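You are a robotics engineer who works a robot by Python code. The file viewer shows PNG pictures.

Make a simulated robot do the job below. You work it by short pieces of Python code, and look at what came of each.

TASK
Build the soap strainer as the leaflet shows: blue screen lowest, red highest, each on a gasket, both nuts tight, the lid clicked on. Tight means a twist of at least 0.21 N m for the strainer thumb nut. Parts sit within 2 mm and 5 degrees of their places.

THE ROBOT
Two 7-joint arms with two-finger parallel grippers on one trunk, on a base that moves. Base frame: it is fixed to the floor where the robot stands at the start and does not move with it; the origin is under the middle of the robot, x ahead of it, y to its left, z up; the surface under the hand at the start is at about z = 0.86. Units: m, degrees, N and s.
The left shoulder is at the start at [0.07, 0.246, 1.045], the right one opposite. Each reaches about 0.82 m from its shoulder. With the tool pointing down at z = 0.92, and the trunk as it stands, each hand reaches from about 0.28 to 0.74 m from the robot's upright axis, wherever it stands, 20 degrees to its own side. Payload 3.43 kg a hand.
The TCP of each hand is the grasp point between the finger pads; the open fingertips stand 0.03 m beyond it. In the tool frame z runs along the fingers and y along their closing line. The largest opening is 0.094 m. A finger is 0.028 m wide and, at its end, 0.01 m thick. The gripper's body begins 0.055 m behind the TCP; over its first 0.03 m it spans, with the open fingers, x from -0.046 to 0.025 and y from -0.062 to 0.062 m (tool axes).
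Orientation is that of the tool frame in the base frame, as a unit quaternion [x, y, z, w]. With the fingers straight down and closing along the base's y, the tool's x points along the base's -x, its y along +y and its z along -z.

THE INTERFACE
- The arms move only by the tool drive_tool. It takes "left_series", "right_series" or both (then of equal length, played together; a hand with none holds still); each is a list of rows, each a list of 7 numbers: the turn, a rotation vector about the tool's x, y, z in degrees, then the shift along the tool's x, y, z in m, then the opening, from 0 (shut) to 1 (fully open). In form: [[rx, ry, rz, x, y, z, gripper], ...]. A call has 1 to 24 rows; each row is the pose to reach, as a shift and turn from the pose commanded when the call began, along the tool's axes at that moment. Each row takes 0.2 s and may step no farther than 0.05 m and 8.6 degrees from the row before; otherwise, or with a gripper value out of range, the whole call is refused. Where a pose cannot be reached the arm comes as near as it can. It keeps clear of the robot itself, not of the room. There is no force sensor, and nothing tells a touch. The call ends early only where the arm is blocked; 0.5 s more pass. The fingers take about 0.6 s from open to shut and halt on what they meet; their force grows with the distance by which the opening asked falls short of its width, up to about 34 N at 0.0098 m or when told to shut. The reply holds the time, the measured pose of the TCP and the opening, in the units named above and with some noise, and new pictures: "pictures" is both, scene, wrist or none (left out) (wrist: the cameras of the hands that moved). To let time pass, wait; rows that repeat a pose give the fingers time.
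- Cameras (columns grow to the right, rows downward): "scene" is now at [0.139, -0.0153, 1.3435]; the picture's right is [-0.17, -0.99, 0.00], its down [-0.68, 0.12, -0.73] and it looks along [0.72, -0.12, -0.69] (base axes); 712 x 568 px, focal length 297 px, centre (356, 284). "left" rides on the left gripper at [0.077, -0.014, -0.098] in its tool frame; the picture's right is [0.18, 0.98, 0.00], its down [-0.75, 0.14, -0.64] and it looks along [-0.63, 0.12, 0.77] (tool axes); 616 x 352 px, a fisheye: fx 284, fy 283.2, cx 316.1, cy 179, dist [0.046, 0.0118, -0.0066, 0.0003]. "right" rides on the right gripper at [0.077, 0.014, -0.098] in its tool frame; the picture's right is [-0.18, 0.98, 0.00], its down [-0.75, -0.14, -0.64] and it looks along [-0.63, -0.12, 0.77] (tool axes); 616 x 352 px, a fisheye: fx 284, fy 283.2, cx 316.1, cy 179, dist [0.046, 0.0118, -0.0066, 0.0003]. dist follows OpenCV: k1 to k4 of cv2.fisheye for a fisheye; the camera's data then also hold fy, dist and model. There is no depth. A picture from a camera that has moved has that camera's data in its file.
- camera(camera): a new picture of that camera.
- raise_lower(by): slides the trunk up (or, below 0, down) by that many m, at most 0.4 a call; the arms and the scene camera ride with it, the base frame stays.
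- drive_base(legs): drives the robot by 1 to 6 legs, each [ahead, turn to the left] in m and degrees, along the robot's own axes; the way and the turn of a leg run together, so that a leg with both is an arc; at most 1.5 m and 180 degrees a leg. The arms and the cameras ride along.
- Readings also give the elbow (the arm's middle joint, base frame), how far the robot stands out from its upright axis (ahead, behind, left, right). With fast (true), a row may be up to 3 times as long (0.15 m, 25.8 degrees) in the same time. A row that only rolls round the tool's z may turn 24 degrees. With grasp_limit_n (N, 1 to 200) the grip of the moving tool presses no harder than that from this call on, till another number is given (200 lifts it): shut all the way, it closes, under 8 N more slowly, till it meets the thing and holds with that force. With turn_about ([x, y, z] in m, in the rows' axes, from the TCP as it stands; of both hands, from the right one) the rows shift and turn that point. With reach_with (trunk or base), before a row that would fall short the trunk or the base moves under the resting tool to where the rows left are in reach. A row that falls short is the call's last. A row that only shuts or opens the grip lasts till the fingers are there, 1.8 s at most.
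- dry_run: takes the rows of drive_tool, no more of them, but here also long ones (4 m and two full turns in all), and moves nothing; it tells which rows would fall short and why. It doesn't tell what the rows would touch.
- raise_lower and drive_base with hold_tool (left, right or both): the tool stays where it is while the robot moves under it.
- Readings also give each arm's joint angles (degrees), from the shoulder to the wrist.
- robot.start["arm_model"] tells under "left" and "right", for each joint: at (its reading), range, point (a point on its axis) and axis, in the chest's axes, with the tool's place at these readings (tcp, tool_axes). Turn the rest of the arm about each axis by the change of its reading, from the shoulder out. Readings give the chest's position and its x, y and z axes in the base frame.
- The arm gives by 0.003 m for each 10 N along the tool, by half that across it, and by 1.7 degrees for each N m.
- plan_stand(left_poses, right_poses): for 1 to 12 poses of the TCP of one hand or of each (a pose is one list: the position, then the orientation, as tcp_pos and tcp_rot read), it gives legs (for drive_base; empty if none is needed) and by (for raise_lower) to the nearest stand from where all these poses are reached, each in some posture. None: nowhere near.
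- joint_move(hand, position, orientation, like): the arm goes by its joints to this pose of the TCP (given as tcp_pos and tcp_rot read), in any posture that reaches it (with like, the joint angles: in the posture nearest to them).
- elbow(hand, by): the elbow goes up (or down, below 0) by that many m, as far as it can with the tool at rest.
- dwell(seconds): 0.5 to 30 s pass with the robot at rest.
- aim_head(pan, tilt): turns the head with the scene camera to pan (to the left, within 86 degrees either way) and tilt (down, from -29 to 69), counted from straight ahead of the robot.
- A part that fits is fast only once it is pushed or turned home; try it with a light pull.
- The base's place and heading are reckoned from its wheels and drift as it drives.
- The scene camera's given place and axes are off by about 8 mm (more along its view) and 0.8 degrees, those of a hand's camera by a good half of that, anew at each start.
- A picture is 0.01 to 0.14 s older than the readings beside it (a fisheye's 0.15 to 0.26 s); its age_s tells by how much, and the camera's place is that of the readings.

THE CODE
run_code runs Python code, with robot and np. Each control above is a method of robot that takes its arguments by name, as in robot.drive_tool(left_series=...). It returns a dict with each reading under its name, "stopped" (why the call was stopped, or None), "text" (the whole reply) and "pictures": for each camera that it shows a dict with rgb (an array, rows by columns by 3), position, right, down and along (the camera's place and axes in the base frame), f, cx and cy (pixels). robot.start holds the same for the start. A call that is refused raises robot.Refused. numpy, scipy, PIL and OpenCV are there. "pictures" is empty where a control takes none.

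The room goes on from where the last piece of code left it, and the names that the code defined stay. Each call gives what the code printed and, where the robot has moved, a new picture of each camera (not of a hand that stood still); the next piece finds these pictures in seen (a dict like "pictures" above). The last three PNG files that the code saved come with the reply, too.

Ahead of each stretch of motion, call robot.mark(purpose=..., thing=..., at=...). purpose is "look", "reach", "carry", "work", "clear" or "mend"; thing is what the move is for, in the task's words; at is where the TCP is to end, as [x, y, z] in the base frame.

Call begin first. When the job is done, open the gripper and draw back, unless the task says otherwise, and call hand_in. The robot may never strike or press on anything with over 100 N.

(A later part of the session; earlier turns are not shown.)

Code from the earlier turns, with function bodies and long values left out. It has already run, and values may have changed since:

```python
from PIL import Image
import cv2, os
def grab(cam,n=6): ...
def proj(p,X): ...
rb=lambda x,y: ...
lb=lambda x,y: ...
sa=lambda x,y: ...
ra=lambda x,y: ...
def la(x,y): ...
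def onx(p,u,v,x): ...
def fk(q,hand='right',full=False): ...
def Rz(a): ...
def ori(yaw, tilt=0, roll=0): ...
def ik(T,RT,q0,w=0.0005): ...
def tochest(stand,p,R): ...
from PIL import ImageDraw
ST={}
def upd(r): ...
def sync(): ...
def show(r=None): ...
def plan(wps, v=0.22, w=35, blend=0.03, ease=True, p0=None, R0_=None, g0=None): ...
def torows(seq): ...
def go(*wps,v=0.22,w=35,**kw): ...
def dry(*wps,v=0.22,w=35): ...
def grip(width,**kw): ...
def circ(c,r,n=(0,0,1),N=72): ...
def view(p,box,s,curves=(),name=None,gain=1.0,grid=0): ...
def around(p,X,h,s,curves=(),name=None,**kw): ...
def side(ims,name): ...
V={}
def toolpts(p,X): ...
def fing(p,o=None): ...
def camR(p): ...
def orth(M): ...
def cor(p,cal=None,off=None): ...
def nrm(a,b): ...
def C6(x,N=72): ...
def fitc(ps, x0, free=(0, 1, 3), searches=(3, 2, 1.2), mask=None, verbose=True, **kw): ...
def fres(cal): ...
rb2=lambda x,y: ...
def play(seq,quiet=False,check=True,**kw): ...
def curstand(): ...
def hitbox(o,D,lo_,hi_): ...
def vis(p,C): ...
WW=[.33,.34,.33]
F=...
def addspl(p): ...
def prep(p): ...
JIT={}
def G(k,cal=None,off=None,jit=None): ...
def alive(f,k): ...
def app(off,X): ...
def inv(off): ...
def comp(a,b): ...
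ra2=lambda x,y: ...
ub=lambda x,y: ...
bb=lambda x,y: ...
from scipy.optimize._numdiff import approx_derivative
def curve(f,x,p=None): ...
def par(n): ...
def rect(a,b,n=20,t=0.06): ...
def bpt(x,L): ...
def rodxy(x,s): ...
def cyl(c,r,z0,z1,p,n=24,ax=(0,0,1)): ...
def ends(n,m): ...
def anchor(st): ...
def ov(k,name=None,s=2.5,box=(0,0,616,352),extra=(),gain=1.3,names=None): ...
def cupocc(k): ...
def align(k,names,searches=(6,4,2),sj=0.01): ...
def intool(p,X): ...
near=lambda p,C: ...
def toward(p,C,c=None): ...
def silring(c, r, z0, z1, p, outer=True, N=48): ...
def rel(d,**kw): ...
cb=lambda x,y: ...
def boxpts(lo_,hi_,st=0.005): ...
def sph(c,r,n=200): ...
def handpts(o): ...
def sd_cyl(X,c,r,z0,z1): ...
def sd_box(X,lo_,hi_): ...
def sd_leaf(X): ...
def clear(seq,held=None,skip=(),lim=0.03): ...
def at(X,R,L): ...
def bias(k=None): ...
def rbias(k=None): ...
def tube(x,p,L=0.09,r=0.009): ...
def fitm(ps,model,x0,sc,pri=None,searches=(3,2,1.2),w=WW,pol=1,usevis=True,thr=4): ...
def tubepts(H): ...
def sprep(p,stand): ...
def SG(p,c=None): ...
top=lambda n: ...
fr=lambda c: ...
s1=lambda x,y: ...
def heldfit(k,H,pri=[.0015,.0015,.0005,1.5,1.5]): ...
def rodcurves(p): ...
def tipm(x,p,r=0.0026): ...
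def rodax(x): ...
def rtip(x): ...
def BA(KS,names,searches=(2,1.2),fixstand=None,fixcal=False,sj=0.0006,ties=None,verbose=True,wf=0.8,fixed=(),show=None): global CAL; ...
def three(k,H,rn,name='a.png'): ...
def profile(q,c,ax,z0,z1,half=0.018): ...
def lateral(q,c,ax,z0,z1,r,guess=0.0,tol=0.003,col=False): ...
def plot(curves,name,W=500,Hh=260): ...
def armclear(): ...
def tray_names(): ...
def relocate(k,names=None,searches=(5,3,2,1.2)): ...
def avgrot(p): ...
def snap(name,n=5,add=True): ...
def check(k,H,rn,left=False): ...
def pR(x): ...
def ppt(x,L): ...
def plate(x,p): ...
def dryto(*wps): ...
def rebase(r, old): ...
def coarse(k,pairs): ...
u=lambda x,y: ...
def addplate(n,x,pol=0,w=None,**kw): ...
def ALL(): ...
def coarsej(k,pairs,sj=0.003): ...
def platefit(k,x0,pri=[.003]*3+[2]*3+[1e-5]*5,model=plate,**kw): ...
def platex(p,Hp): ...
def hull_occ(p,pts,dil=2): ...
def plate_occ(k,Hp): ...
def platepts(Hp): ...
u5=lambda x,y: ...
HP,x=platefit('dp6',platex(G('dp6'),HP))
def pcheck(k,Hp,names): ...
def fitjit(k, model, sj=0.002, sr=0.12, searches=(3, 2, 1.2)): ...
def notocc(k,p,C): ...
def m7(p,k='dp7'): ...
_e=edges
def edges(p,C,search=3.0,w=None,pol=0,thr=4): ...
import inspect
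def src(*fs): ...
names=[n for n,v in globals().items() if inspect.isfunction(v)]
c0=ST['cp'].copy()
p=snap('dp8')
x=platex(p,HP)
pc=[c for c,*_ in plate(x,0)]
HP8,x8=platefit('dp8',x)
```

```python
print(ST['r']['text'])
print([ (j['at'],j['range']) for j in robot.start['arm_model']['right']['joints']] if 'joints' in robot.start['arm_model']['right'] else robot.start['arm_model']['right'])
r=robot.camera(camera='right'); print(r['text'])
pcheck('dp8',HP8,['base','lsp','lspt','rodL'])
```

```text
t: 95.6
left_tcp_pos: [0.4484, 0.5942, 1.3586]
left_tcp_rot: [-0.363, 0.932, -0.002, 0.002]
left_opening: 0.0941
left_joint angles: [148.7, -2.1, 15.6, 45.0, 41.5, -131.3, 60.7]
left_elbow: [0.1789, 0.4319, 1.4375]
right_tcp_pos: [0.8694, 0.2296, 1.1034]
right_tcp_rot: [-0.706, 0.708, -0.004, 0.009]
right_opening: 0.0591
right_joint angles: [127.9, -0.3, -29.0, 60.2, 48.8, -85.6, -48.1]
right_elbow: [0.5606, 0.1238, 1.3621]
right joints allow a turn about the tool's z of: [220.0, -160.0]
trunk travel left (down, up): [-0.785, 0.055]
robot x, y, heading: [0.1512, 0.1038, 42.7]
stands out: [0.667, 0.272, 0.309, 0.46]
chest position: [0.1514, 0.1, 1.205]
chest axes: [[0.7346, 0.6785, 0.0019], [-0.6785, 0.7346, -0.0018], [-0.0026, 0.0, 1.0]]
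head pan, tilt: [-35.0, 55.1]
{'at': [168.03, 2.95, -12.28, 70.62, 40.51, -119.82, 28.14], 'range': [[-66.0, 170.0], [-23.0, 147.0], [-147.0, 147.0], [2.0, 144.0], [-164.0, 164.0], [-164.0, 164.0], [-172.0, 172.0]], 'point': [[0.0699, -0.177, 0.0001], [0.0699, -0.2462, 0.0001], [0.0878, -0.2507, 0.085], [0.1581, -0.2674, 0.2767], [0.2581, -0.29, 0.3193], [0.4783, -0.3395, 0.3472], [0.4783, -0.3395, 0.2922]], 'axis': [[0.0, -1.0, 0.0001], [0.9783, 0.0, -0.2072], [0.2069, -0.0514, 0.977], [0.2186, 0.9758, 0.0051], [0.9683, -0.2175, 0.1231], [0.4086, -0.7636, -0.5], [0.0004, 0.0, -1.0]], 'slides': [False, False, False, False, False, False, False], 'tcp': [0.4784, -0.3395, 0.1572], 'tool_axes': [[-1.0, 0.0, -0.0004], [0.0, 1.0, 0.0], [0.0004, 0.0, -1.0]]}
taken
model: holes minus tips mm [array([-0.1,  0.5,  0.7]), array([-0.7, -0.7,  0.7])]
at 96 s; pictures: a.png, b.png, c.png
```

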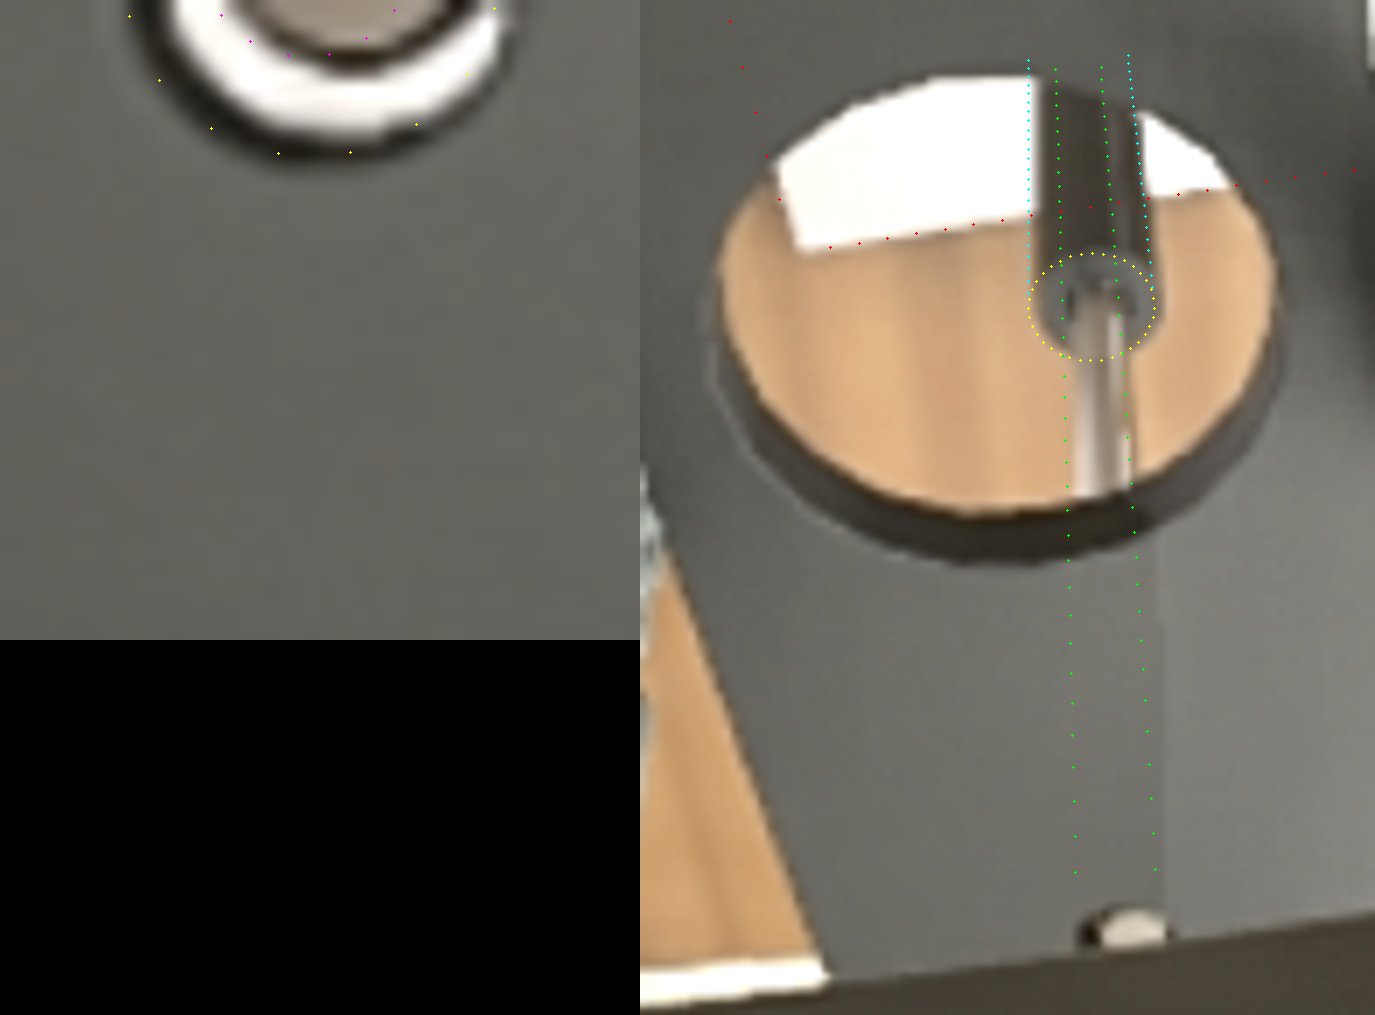

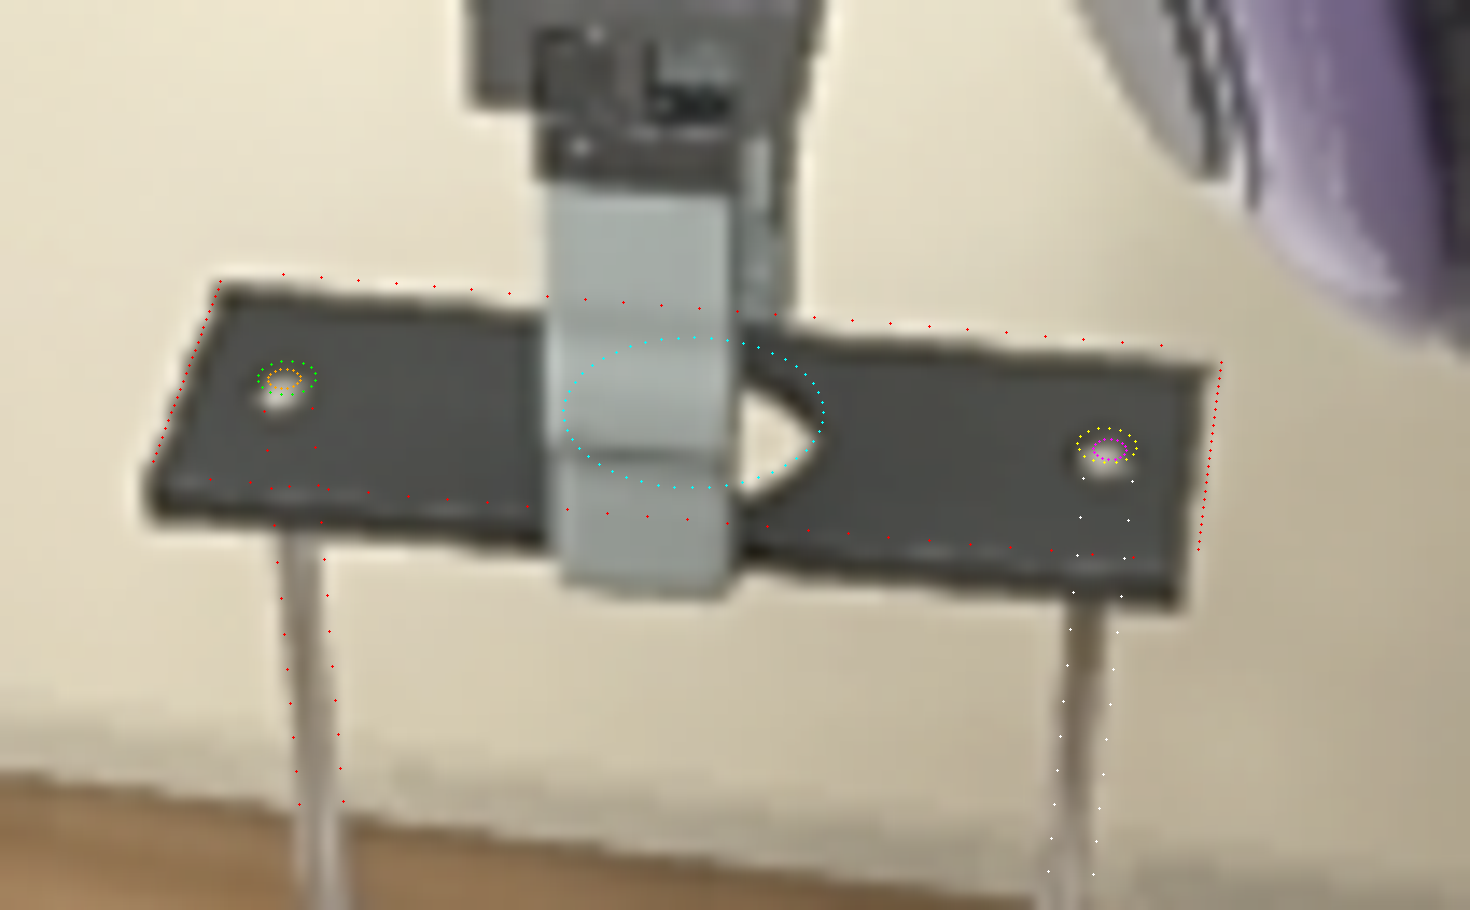

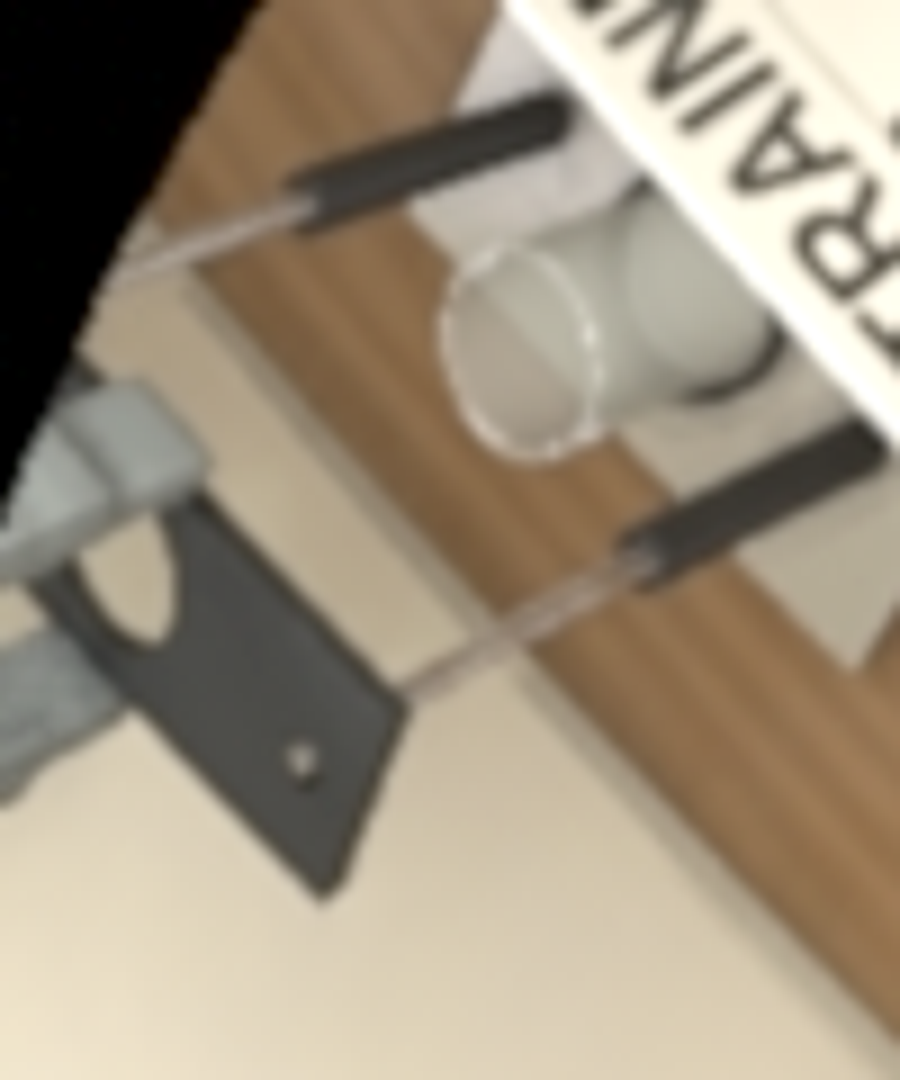

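```python
ims=[]
for k in V:
    p=G(k)
    for n in('rodR','rodL'):
        X=rtip(F[n]['x']); uv=proj(p,X); d=X-p['position']
        if 10<uv[0]<606 and 10<uv[1]<342 and d@p['along']>0 and np.linalg.norm(d)<0.2 and vis(p,X[None])[0]:
            print(k,n,uv.round(),np.linalg.norm(d).round(3),np.degrees(np.arcsin(-d[2]/np.linalg.norm(d))).round())
            ims.append(around(p,X-[0,0,0.004],16,10,[],gain=1.1))
print(len(ims))
rows=[ims[i:i+5] for i in range(0,len(ims),5)]
o=Image.new('RGB',(320*5,320*len(rows)))
for i,r_ in enumerate(rows):
    for j,im in enumerate(r_): o.paste(im,(320*j,320*i))
o.save('a.png')
side([view(G(k),(266,0,306,20),16,[],gain=0.9) for k in('dp7','dp8')],'b.png')
```

```text
base1 rodR [193. 147.] 0.188 50.0
base2 rodR [166.  56.] 0.07 59.0
base6 rodR [240.  24.] 0.142 73.0
base6 rodL [365. 205.] 0.198 43.0
sp0_h2 rodL [303.  18.] 0.197 46.0
sp0_h3 rodL [303.  37.] 0.187 43.0
sp1_h2 rodR [295.  15.] 0.194 47.0
sp1_h3 rodR [301.  24.] 0.191 45.0
sp1_h4 rodR [304.  53.] 0.174 39.0
dp6 rodR [162.  90.] 0.181 54.0
10
at 96 s; pictures: a.png, b.png
```

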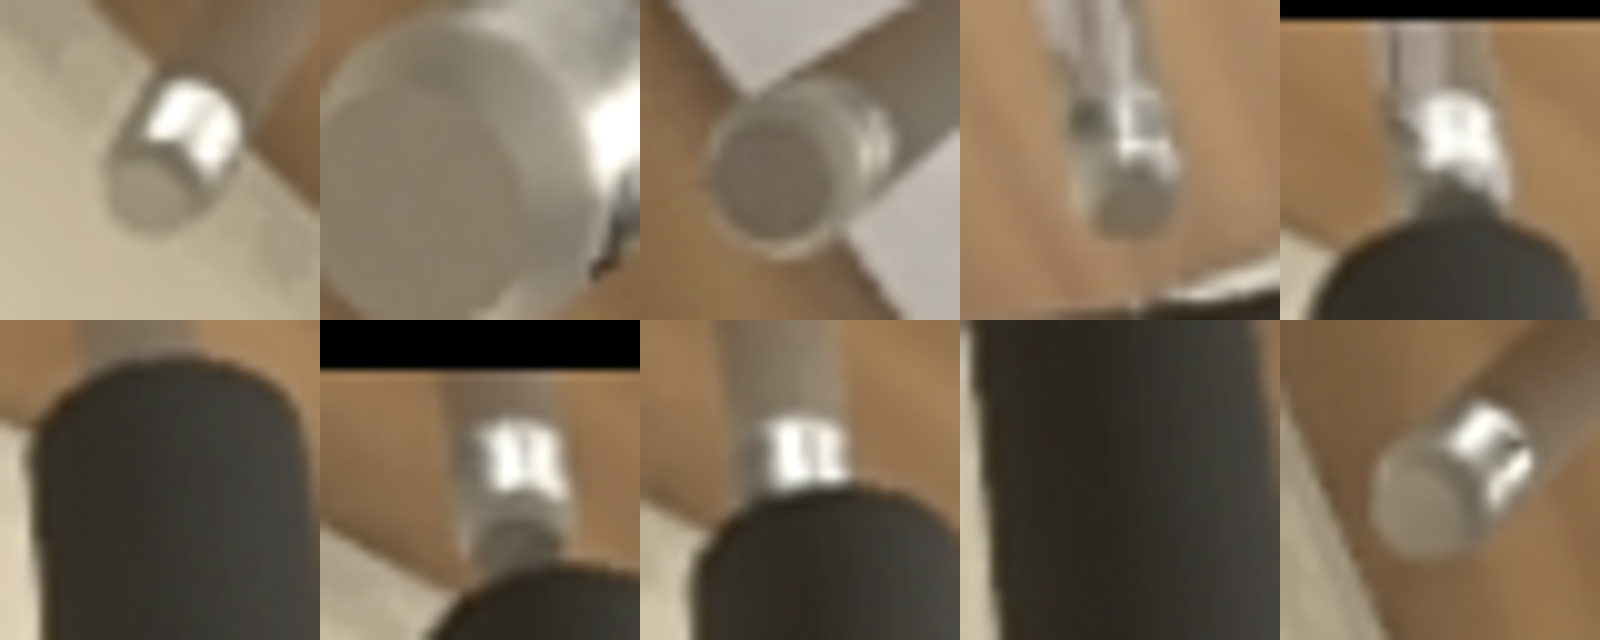

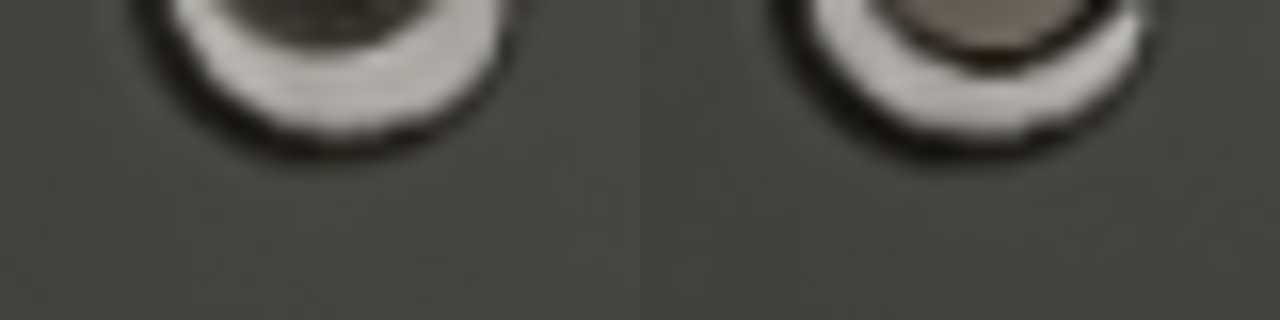

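```python
print(rtip(F['rodR']['x']),rtip(F['rodL']['x']),F['rodR']['x'],F['rodL']['x'])
q=grab('right',16); V['dp8']['rgb']=q['rgb']; V['dp8'].pop('spl',None); addspl(V['dp8'])
p=G('dp8'); zb=1.0778-0.0065
I=p['rgb'].astype(float).mean(2)
np.set_printoptions(linewidth=250)
print(I[0:12,272:301].round().astype(int))
# orthographic views at the plate's bottom and at its top
def orth2(p,c,z,h=0.008,res=0.00002):
    n=int(2*h/res); xs=np.linspace(c[0]+h,c[0]-h,n); ys=np.linspace(c[1]-h,c[1]+h,n); X,Y=np.meshgrid(xs,ys)
    uv=proj(p,np.c_[X.ravel(),Y.ravel(),np.full(X.size,z)]).reshape(n,n,2).astype(np.float32)
    return Image.fromarray(cv2.remap(np.clip(p['rgb'],0,255).astype(np.uint8),uv[...,0],uv[...,1],cv2.INTER_CUBIC))
hR=ppt(x8,[0,-x8[8],0]); hL=ppt(x8,[0,x8[8],0]); print(hR,hL)
ims=[orth2(p,hR,zb),orth2(p,hL,hL[2])]
for im in ims:
    d=ImageDraw.Draw(im)
    for r_ in(200,240): d.ellipse([400-r_,400-r_,400+r_,400+r_],outline='red')
    d.line([390,400,410,400],fill='red'); d.line([400,390,400,410],fill='red')
side(ims,'a.png')
```

```text
[0.8702 0.1607 1.0771] [0.8718 0.2979 1.0771] [ 0.8703  0.1604  0.8714 -0.0001  0.0002  0.2056] [0.8716 0.2977 0.8714 0.0002 0.0003 0.2057]
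[[ 59  51  20  13  50 165 174 168  92  49  60  78  81  80  81  82  83  85  87  91  85  51  12  41 108  75  46  51  56]
 [ 58  51  25  14  41 135 172 170 144  87  47  54  76  82  84  85  85  88  90  85  50  17  46 117 183  88  53  55  57]
 [ 57  53  35  17  29  89 160 168 171 148  79  32  34  53  79  88  90  90  64  29  23  62 128 189 173  51  47  56  57]
 [ 54  56  44  22  14  39 113 163 172 176 145  98  57  32  21  16  16  18  28  45  95 152 180 181 132  39  51  56  56]
 [ 54  57  51  33  16  18  52 124 165 179 176 168 156 123  71  49  51  61 112 144 171 187 183 144  67  41  54  55  56]
 [ 53  55  57  47  27  15  16  52 134 172 177 169 165 165 164 168 172 171 172 176 182 172 134  79  37  53  55  55  55]
 [ 53  54  57  57  43  22  14  14  42 103 152 164 165 163 163 165 168 170 169 165 157 111  56  34  49  57  56  55  55]
 [ 54  54  54  56  54  42  21  15  10  28  67 106 122 128 135 142 144 141 103  81  68  42  32  47  56  57  55  55  56]
 [ 53  53  54  54  57  55  43  26  17  11  16  26  31  42  58  65  64  59  26  17  23  37  51  56  56  55  55  55  55]
 [ 53  53  53  54  55  56  55  50  36  27  19  12   9  12  16  17  18  21  22  32  46  54  56  55  55  55  55  55  55]
 [ 53  53  53  54  54  54  55  55  54  50  41  35  32  34  36  37  39  44  51  54  56  56  55  55  55  55  54  55  55]
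 [ 52  53  53  53  53  53  54  54  55  56  56  54  53  54  54  54  54  55  56  55  55  55  54  54  55  55  55  55  54]]
[0.8701 0.1611 1.0778] [0.8711 0.2973 1.0778]
at 96 s; pictures: a.png
```

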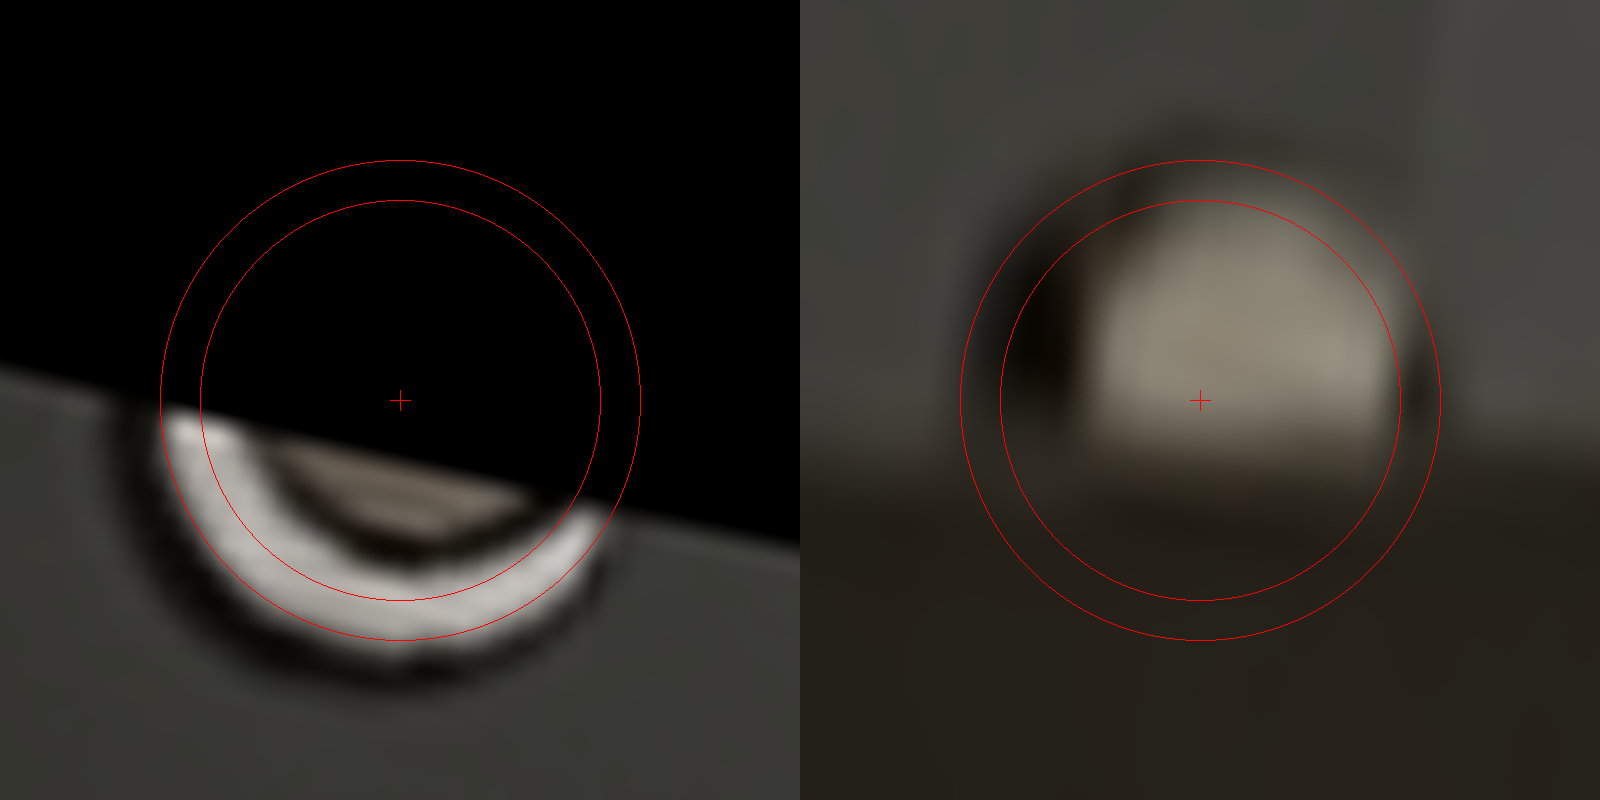

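```python
robot.mark(purpose='mend',thing='dark plate',at=[0.8707,0.2321,1.1027])
c1=ST['cp'].copy()
go((c1+[-0.0003,-0.0003,0.010],None,None,0.03),(c1+[-0.0008,-0.0007,0.013],None,None,0.02))
p=snap('dp9',n=14); V['dp9']['lspon']=V['dp9']['rspon']=True
HP9,x9=platefit('dp9',platex(p,HP))
def holes(p,x,name='a.png',th=0.0065):
    hR=ppt(x,[0,-x[8],0]); hL=ppt(x,[0,x[8],0])
    ims=[orth2(p,hR,hR[2]-th),orth2(p,hL,hL[2])]
    for im in ims:
        d=ImageDraw.Draw(im)
        for r_ in(200,240): d.ellipse([400-r_,400-r_,400+r_,400+r_],outline='red')
        d.line([390,400,410,400],fill='red'); d.line([400,390,400,410],fill='red')
    side(ims,name)
holes(p,x9)
```

```text
t 96.8 stopped None tcp [0.8712 0.2289 1.1029] err mm [ 0.6 -3.2  0.2] deg [ 0.14 -0.08 -0.36] open 0.0591 q [128.5, -0.2, -28.7, 60.6, 48.7, -86.1, -48.0] elbow [0.5595, 0.1208, 1.364] chest z 1.2062
dp9 tcp [0.8705 0.2296 1.1028] vs cmd mm [-0.1 -2.6  0.1] [ 0.1   0.03 -0.38]
fit [ 0.871   0.2283  1.0776 -0.5097  1.1537 -0.1195  0.0298  0.0848  0.0681  0.0213  0.0048] sd [0.0001 0.0002 0.0003 0.1082 0.5977 0.2925 0.     0.     0.     0.     0.    ] n 76 med 0.21 inl 0.84
plate in tool [ 0.0015 -0.0003  0.0252] [-1.4931  0.4337  0.1852]
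at 97 s; pictures: scene, left, a.png
```

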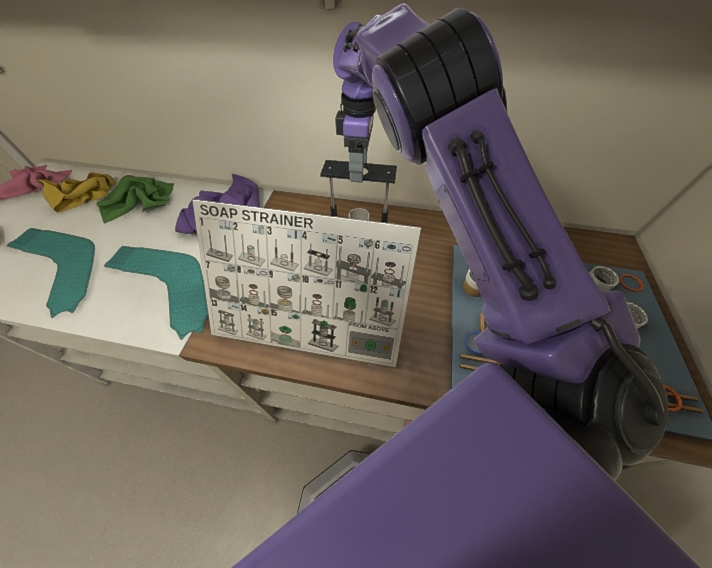

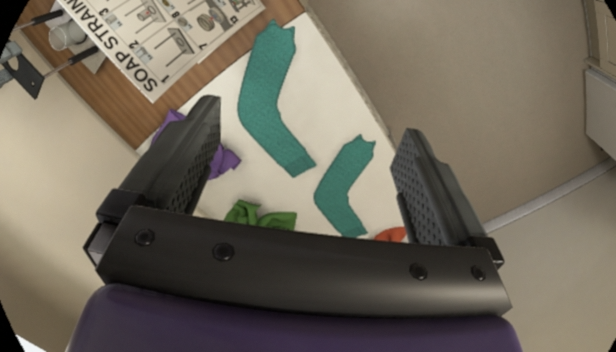

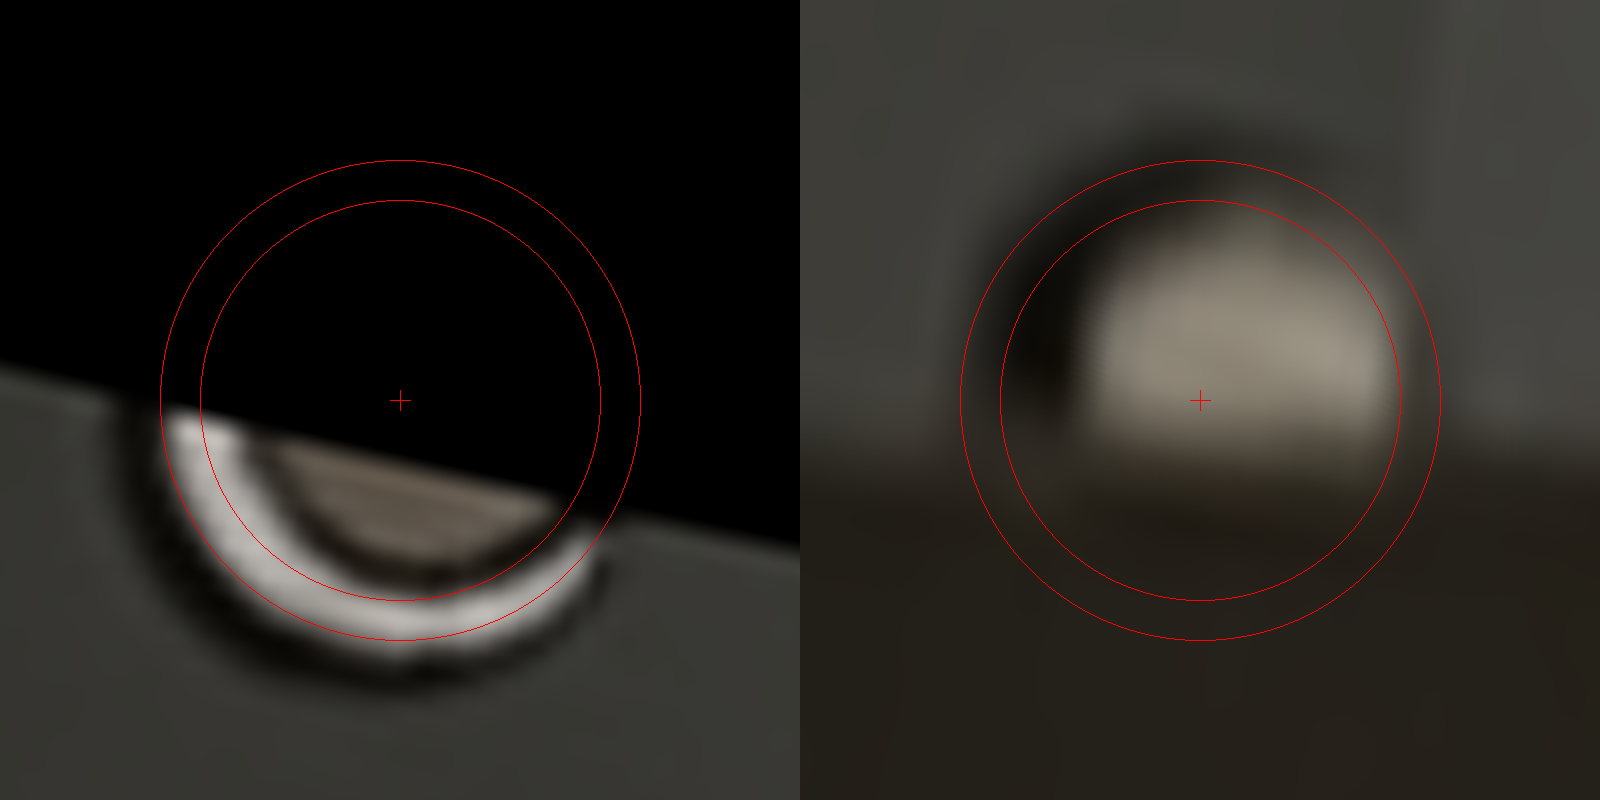

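```python
c1=ST['cp'].copy()
go((c1+[-0.0012,-0.0003,0.0],None,None,0.02))
p=snap('dp10',n=14); V['dp10']['lspon']=V['dp10']['rspon']=True
HP10,x10=platefit('dp10',platex(p,HP9))
holes(p,x10)
```

```text
t 97.5 stopped None tcp [0.8698 0.2284 1.1048] err mm [ 0.4 -3.4  2.1] deg [ 0.14 -0.24 -0.36] open 0.0591 q [128.8, -0.3, -28.8, 61.0, 48.7, -85.9, -48.1] elbow [0.5577, 0.12, 1.3667] chest z 1.2064
dp10 tcp [0.8699 0.2298 1.1046] vs cmd mm [ 0.5 -2.   2. ] [ 0.18 -0.05 -0.35]
fit [ 0.8704  0.2287  1.0793 -0.5208  1.0333 -0.1177  0.0298  0.0848  0.0681  0.0213  0.0048] sd [0.0001 0.0002 0.0003 0.1076 0.5815 0.2886 0.     0.     0.     0.     0.    ] n 77 med 0.2 inl 0.87
plate in tool [ 0.0014 -0.0003  0.0253] [-1.4826  0.4848  0.2117]
at 98 s; pictures: scene, a.png
```

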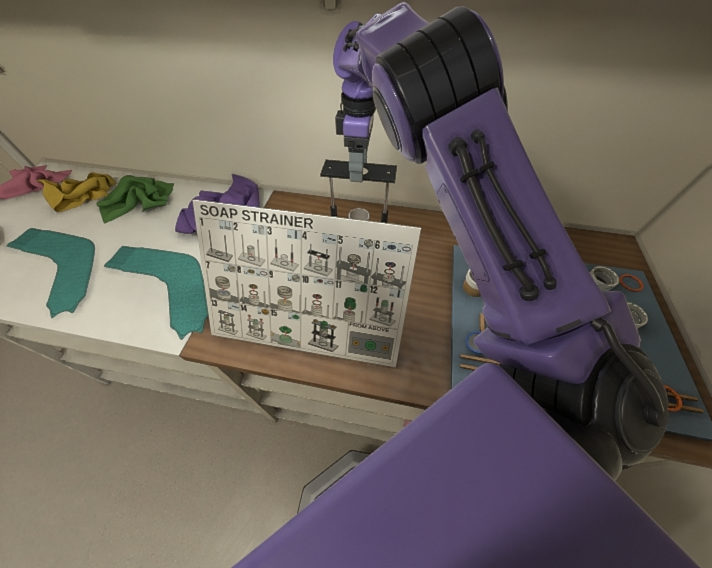

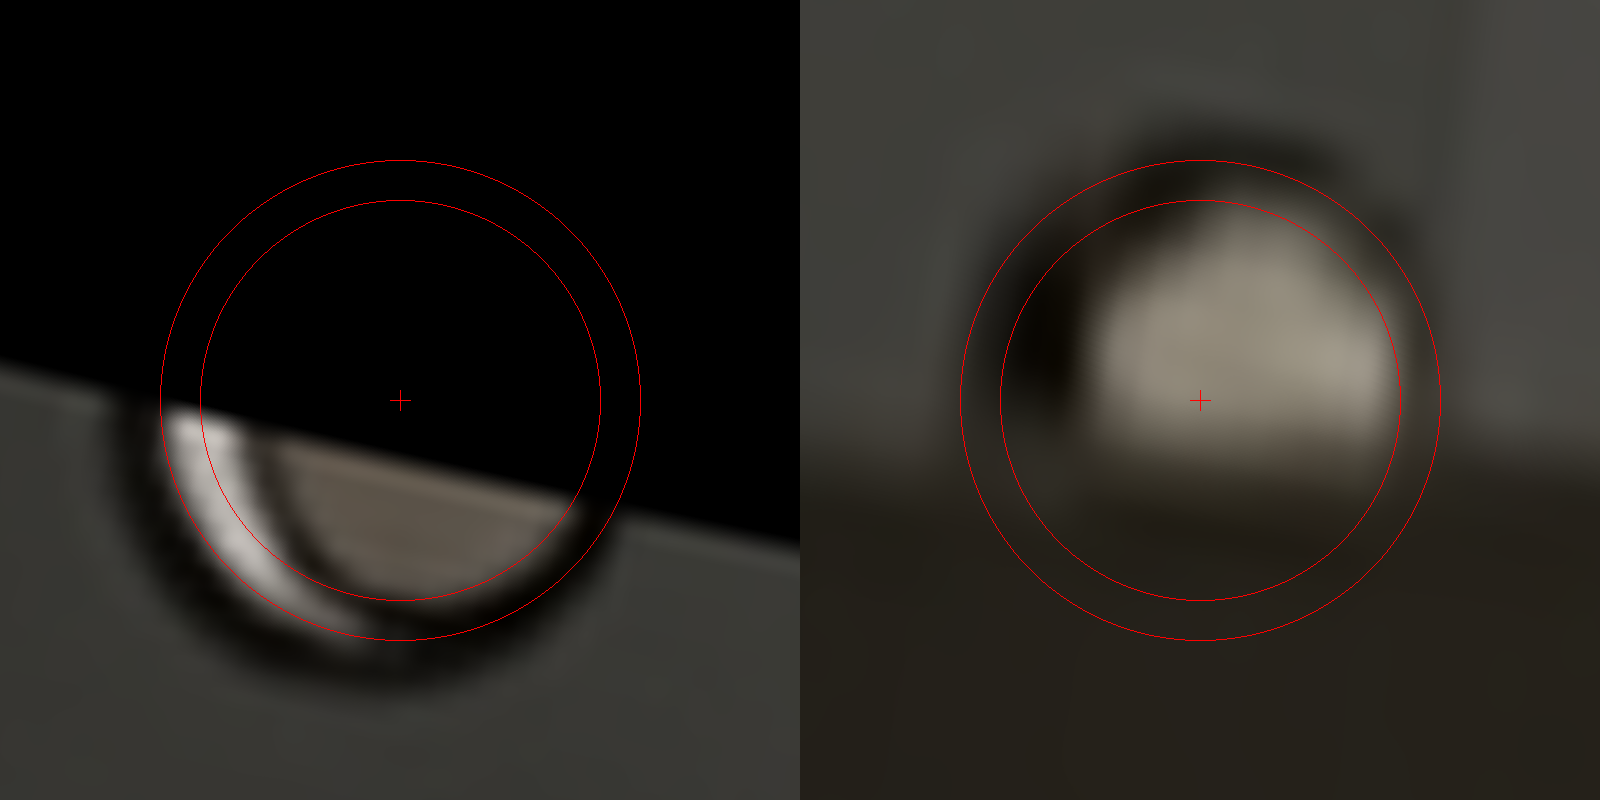

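```python
def flow(a,b,box):
    A=a[box[1]:box[3],box[0]:box[2]].astype(np.float32).mean(2); 
    B=b.astype(np.float32).mean(2)
    W=np.array([[1,0,box[0]],[0,1,box[1]]],np.float32)
    try:
        cc,W=cv2.findTransformECC(A,B,W,cv2.MOTION_TRANSLATION,(3,100,1e-6),None,1)
        return (W[:,2]-box[:2]).round(2),round(cc,3)
    except Exception as e: return None
boxes={'basecorner':(283,106,312,125),'spacertop':(320,115,342,138),'rodL':(322,135,340,154),'wood/wall L':(170,10,215,100),'wood/wall R':(430,20,475,130),'corner':(445,135,560,170),'plate hole':(274,140,300,168),'base edge':(355,5,385,90)}
for a,b in(('dp7','dp8'),('dp8','dp9'),('dp9','dp10')):
    print(a,b,{n:flow(V[a]['rgb'],V[b]['rgb'],bx) for n,bx in boxes.items()})
p=G('dp10'); print(p['position'],p['right'],p['down'])
for n,X in(('basecorner',[0.89,0.32,0.8714]),('spacertop',[0.8716,0.2977,0.9617]),('tipR',[0.8702,0.1607,1.077])):
    print(n,proj(p,np.array(X)),[ (proj(p,np.array(X)-d)-proj(p,np.array(X))).round(2) for d in np.eye(3)*0.001])
side([view(G(k),(270,90,360,180),8,[],gain=1.2) for k in('dp9','dp10')],'a.png')
side([view(G(k),(272,0,302,14),18,[],gain=1.2) for k in('dp8','dp9','dp10')],'b.png')
```

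```text
dp7 dp8 {'basecorner': (array([1.74, 4.24]), 0.945), 'spacertop': (array([3.98, 5.78]), 0.969), 'rodL': (array([ 3.18, -1.1 ]), 0.722), 'wood/wall L': (array([-0.05,  1.73]), 0.997), 'wood/wall R': (array([ 8.2 , -3.34]), 0.992), 'corner': (array([6.52, 5.51]), 0.993), 'plate hole': (array([-0.03, -0.1 ]), 0.998), 'base edge': (array([0.45, 2.25]), 0.466)}
dp8 dp9 {'basecorner': (array([-1.2 ,  0.65]), 0.994), 'spacertop': (array([-0.9 ,  0.38]), 0.963), 'rodL': (array([-0.67,  0.28]), 0.867), 'wood/wall L': (array([-2.04, -0.2 ]), 0.999), 'wood/wall R': (array([-1.87,  0.86]), 0.998), 'corner': (array([-1.54, -0.31]), 0.996), 'plate hole': (array([0.05, 0.05]), 0.999), 'base edge': (array([-0.56,  0.55]), 0.942)}
dp9 dp10 {'basecorner': (array([ 0.02, -0.2 ]), 0.998), 'spacertop': (array([-0.04, -0.13]), 0.998), 'rodL': (array([ 0.03, -0.04]), 0.996), 'wood/wall L': (array([ 0.09, -0.4 ]), 0.999), 'wood/wall R': (array([-0.31, -1.78]), 0.998), 'corner': (array([-0.33, -0.47]), 0.998), 'plate hole': (array([-0.02, -0.  ]), 1.0), 'base edge': (array([-0.02,  0.48]), 0.993)}
[0.8549 0.1522 1.205 ] [-0.9817  0.1906 -0.0015] [0.1428 0.7404 0.6568]
basecorner [314.6291 110.3332] [array([ 0.75, -0.13]), array([-0.15, -0.67]), array([ 0.  , -0.35])]
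spacertop [327.9419 129.1493] [array([ 0.99, -0.16]), array([-0.17, -0.85]), array([-0.03, -0.51])]
tipR [284.5057  -1.9241] [array([ 2.33, -0.53]), array([-0.54, -2.26]), array([ 0.24, -0.21])]
at 98 s; pictures: a.png, b.png
```

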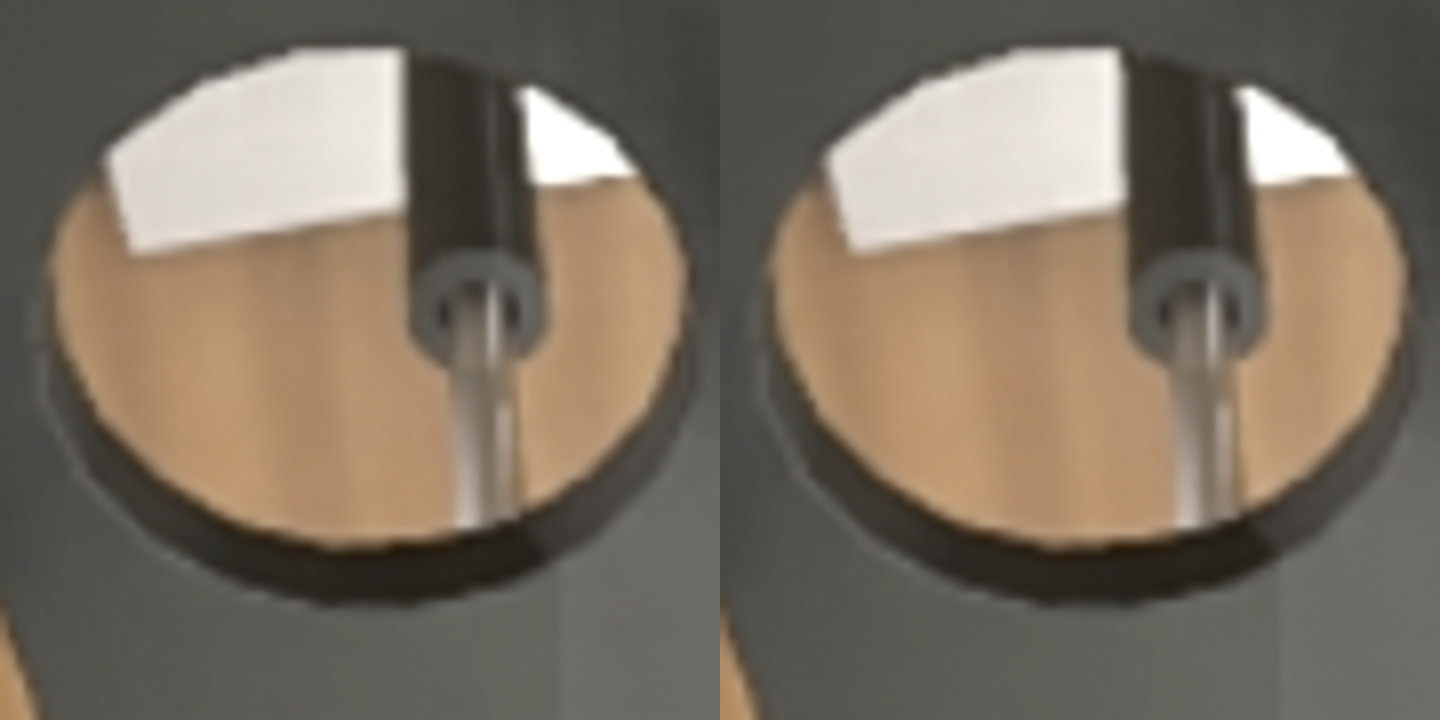

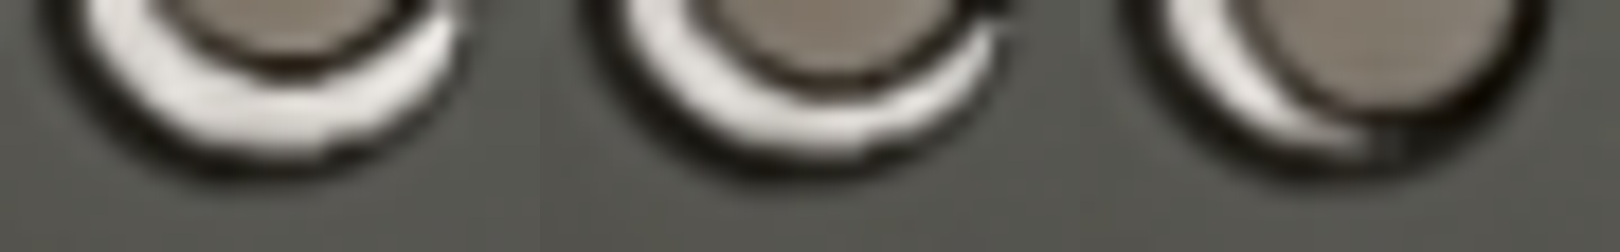

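```python
c1=ST['cp'].copy()
go((c1+[-0.0012,0.0003,-0.001],None,None,0.01),(c1+[-0.0014,0.0003,-0.006],None,None,0.01))
p=snap('dp11',n=14); V['dp11']['lspon']=V['dp11']['rspon']=True
HP11,x11=platefit('dp11',platex(p,HP10))
holes(p,x11)
print({n:flow(V['dp10']['rgb'],V['dp11']['rgb'],bx) for n,bx in boxes.items()})
```

```text
t 98.6 stopped None tcp [0.8678 0.2289 1.102 ] err mm [-0.2 -3.2  5.3] deg [ 0.78 -0.56 -0.2 ] open 0.0591 q [129.3, -0.5, -28.6, 62.5, 48.6, -84.2, -49.4] elbow [0.5577, 0.1209, 1.3683] chest z 1.2056
dp11 tcp [0.8681 0.2295 1.1022] vs cmd mm [ 0.1 -2.6  5.5] [ 0.99 -0.49 -0.26]
fit [ 0.8688  0.2286  1.077  -0.3901  0.6009 -0.9038  0.0298  0.0848  0.0681  0.0213  0.0048] sd [0.0001 0.0002 0.0003 0.1106 0.6136 0.2875 0.     0.     0.     0.     0.    ] n 75 med 0.21 inl 0.85
plate in tool [ 0.0015 -0.0003  0.0252] [-1.4502  0.4426  0.2116]
{'basecorner': (array([-0.43, -0.55]), 0.976), 'spacertop': (array([-1.56, -0.06]), 0.944), 'rodL': (array([-1.71,  0.94]), 0.79), 'wood/wall L': (array([-0.87, -0.23]), 0.998), 'wood/wall R': (array([ 0.09, -0.31]), 0.998), 'corner': (array([-0.24, -0.22]), 0.999), 'plate hole': (array([-0.12, -0.08]), 0.999), 'base edge': (array([-0.21,  0.18]), 0.977)}
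at 99 s; pictures: scene, a.png
```

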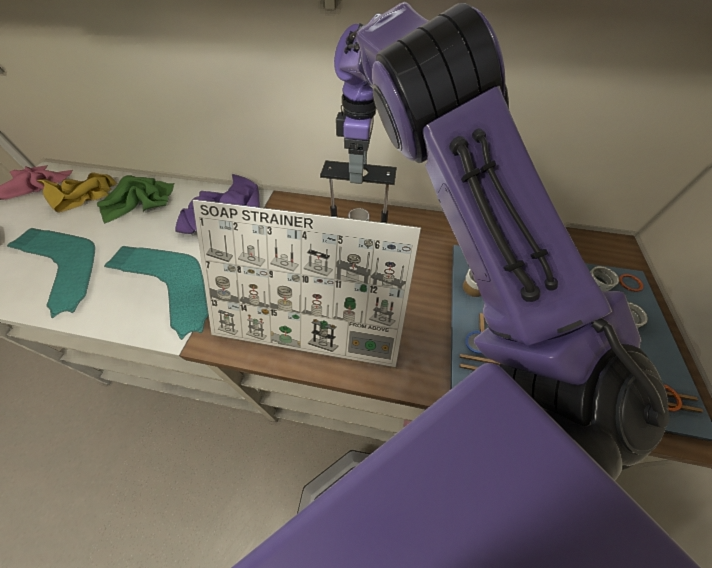

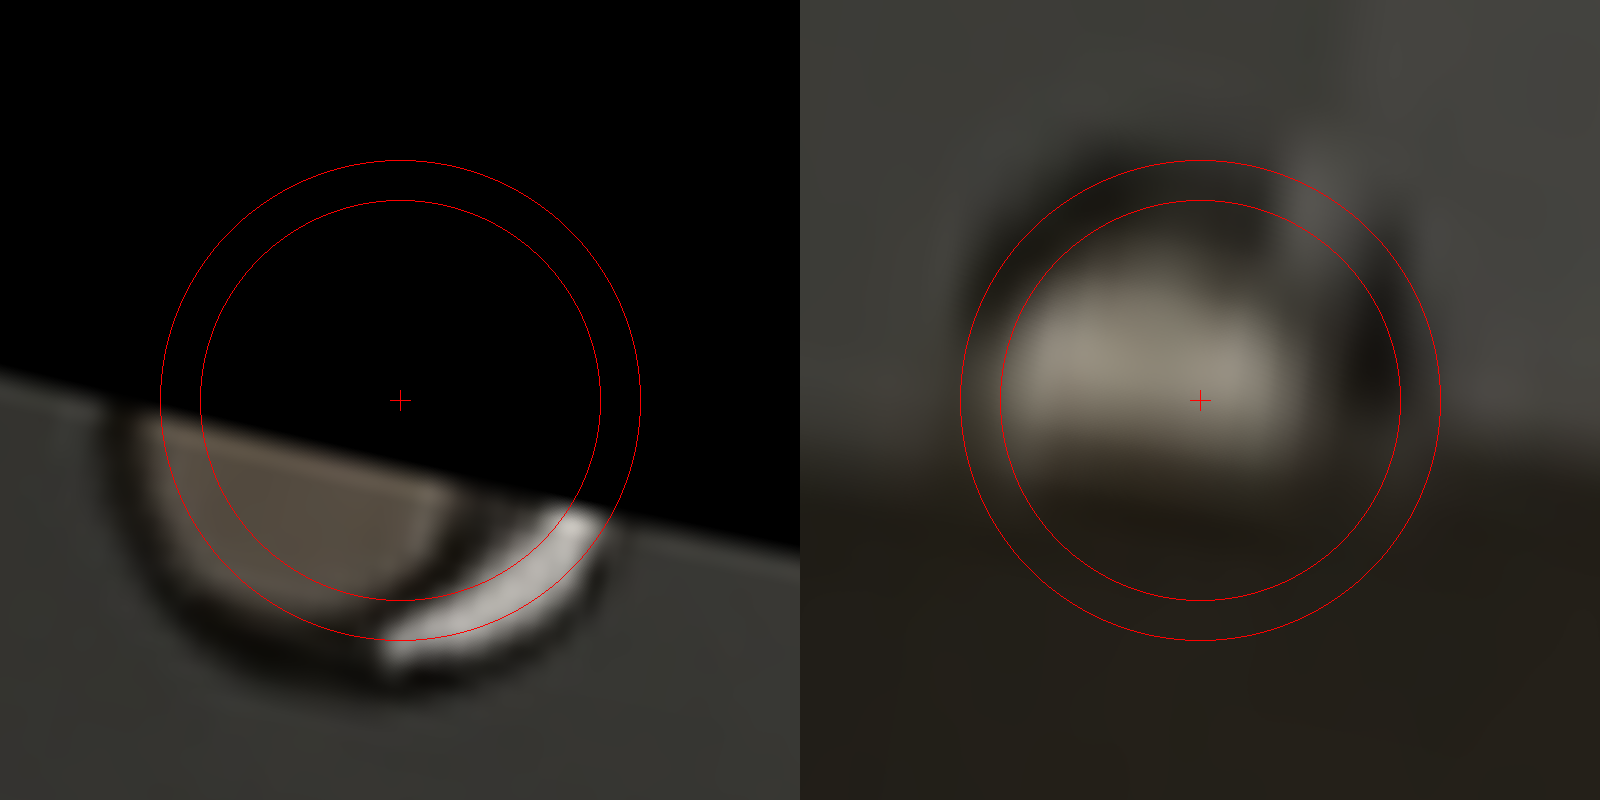

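```python
c1=ST['cp'].copy()
go((c1+[0.0019,0.0009,0.0],None,None,0.005))
p=snap('dp12',n=14); V['dp12']['lspon']=V['dp12']['rspon']=True
HP12,x12=platefit('dp12',platex(p,HP11))
holes(p,x12)
print({n:flow(V['dp11']['rgb'],V['dp12']['rgb'],bx) for n,bx in boxes.items()})
```

```text
t 99.9 stopped None tcp [0.8705 0.2314 1.098 ] err mm [ 0.6 -1.6  1.3] deg [-0.03 -0.24 -0.36] open 0.0591 q [128.0, -0.2, -28.5, 60.7, 48.4, -85.3, -48.1] elbow [0.5602, 0.1231, 1.3616] chest z 1.2054
dp12 tcp [0.8702 0.231  1.0975] vs cmd mm [ 0.3 -2.   0.8] [ 0.07 -0.13 -0.24]
fit [ 0.8707  0.2297  1.0724 -0.4487  1.1619 -0.2138  0.0298  0.0848  0.0681  0.0213  0.0048] sd [0.0001 0.0002 0.0003 0.1064 0.6199 0.2864 0.     0.     0.     0.     0.    ] n 73 med 0.2 inl 0.89
plate in tool [ 0.0015 -0.0003  0.0251] [-1.6608  0.2555  0.2095]
{'basecorner': (array([-0.68,  3.  ]), 0.955), 'spacertop': (array([1.29, 2.78]), 0.98), 'rodL': (array([1.05, 0.  ]), 0.739), 'wood/wall L': (array([-1.97,  0.54]), 0.999), 'wood/wall R': (array([1.29, 1.95]), 0.997), 'corner': (array([1.46, 2.4 ]), 0.995), 'plate hole': (array([0.08, 0.16]), 0.998), 'base edge': (array([0.36, 1.09]), 0.967)}
at 100 s; pictures: scene, right, a.png
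```

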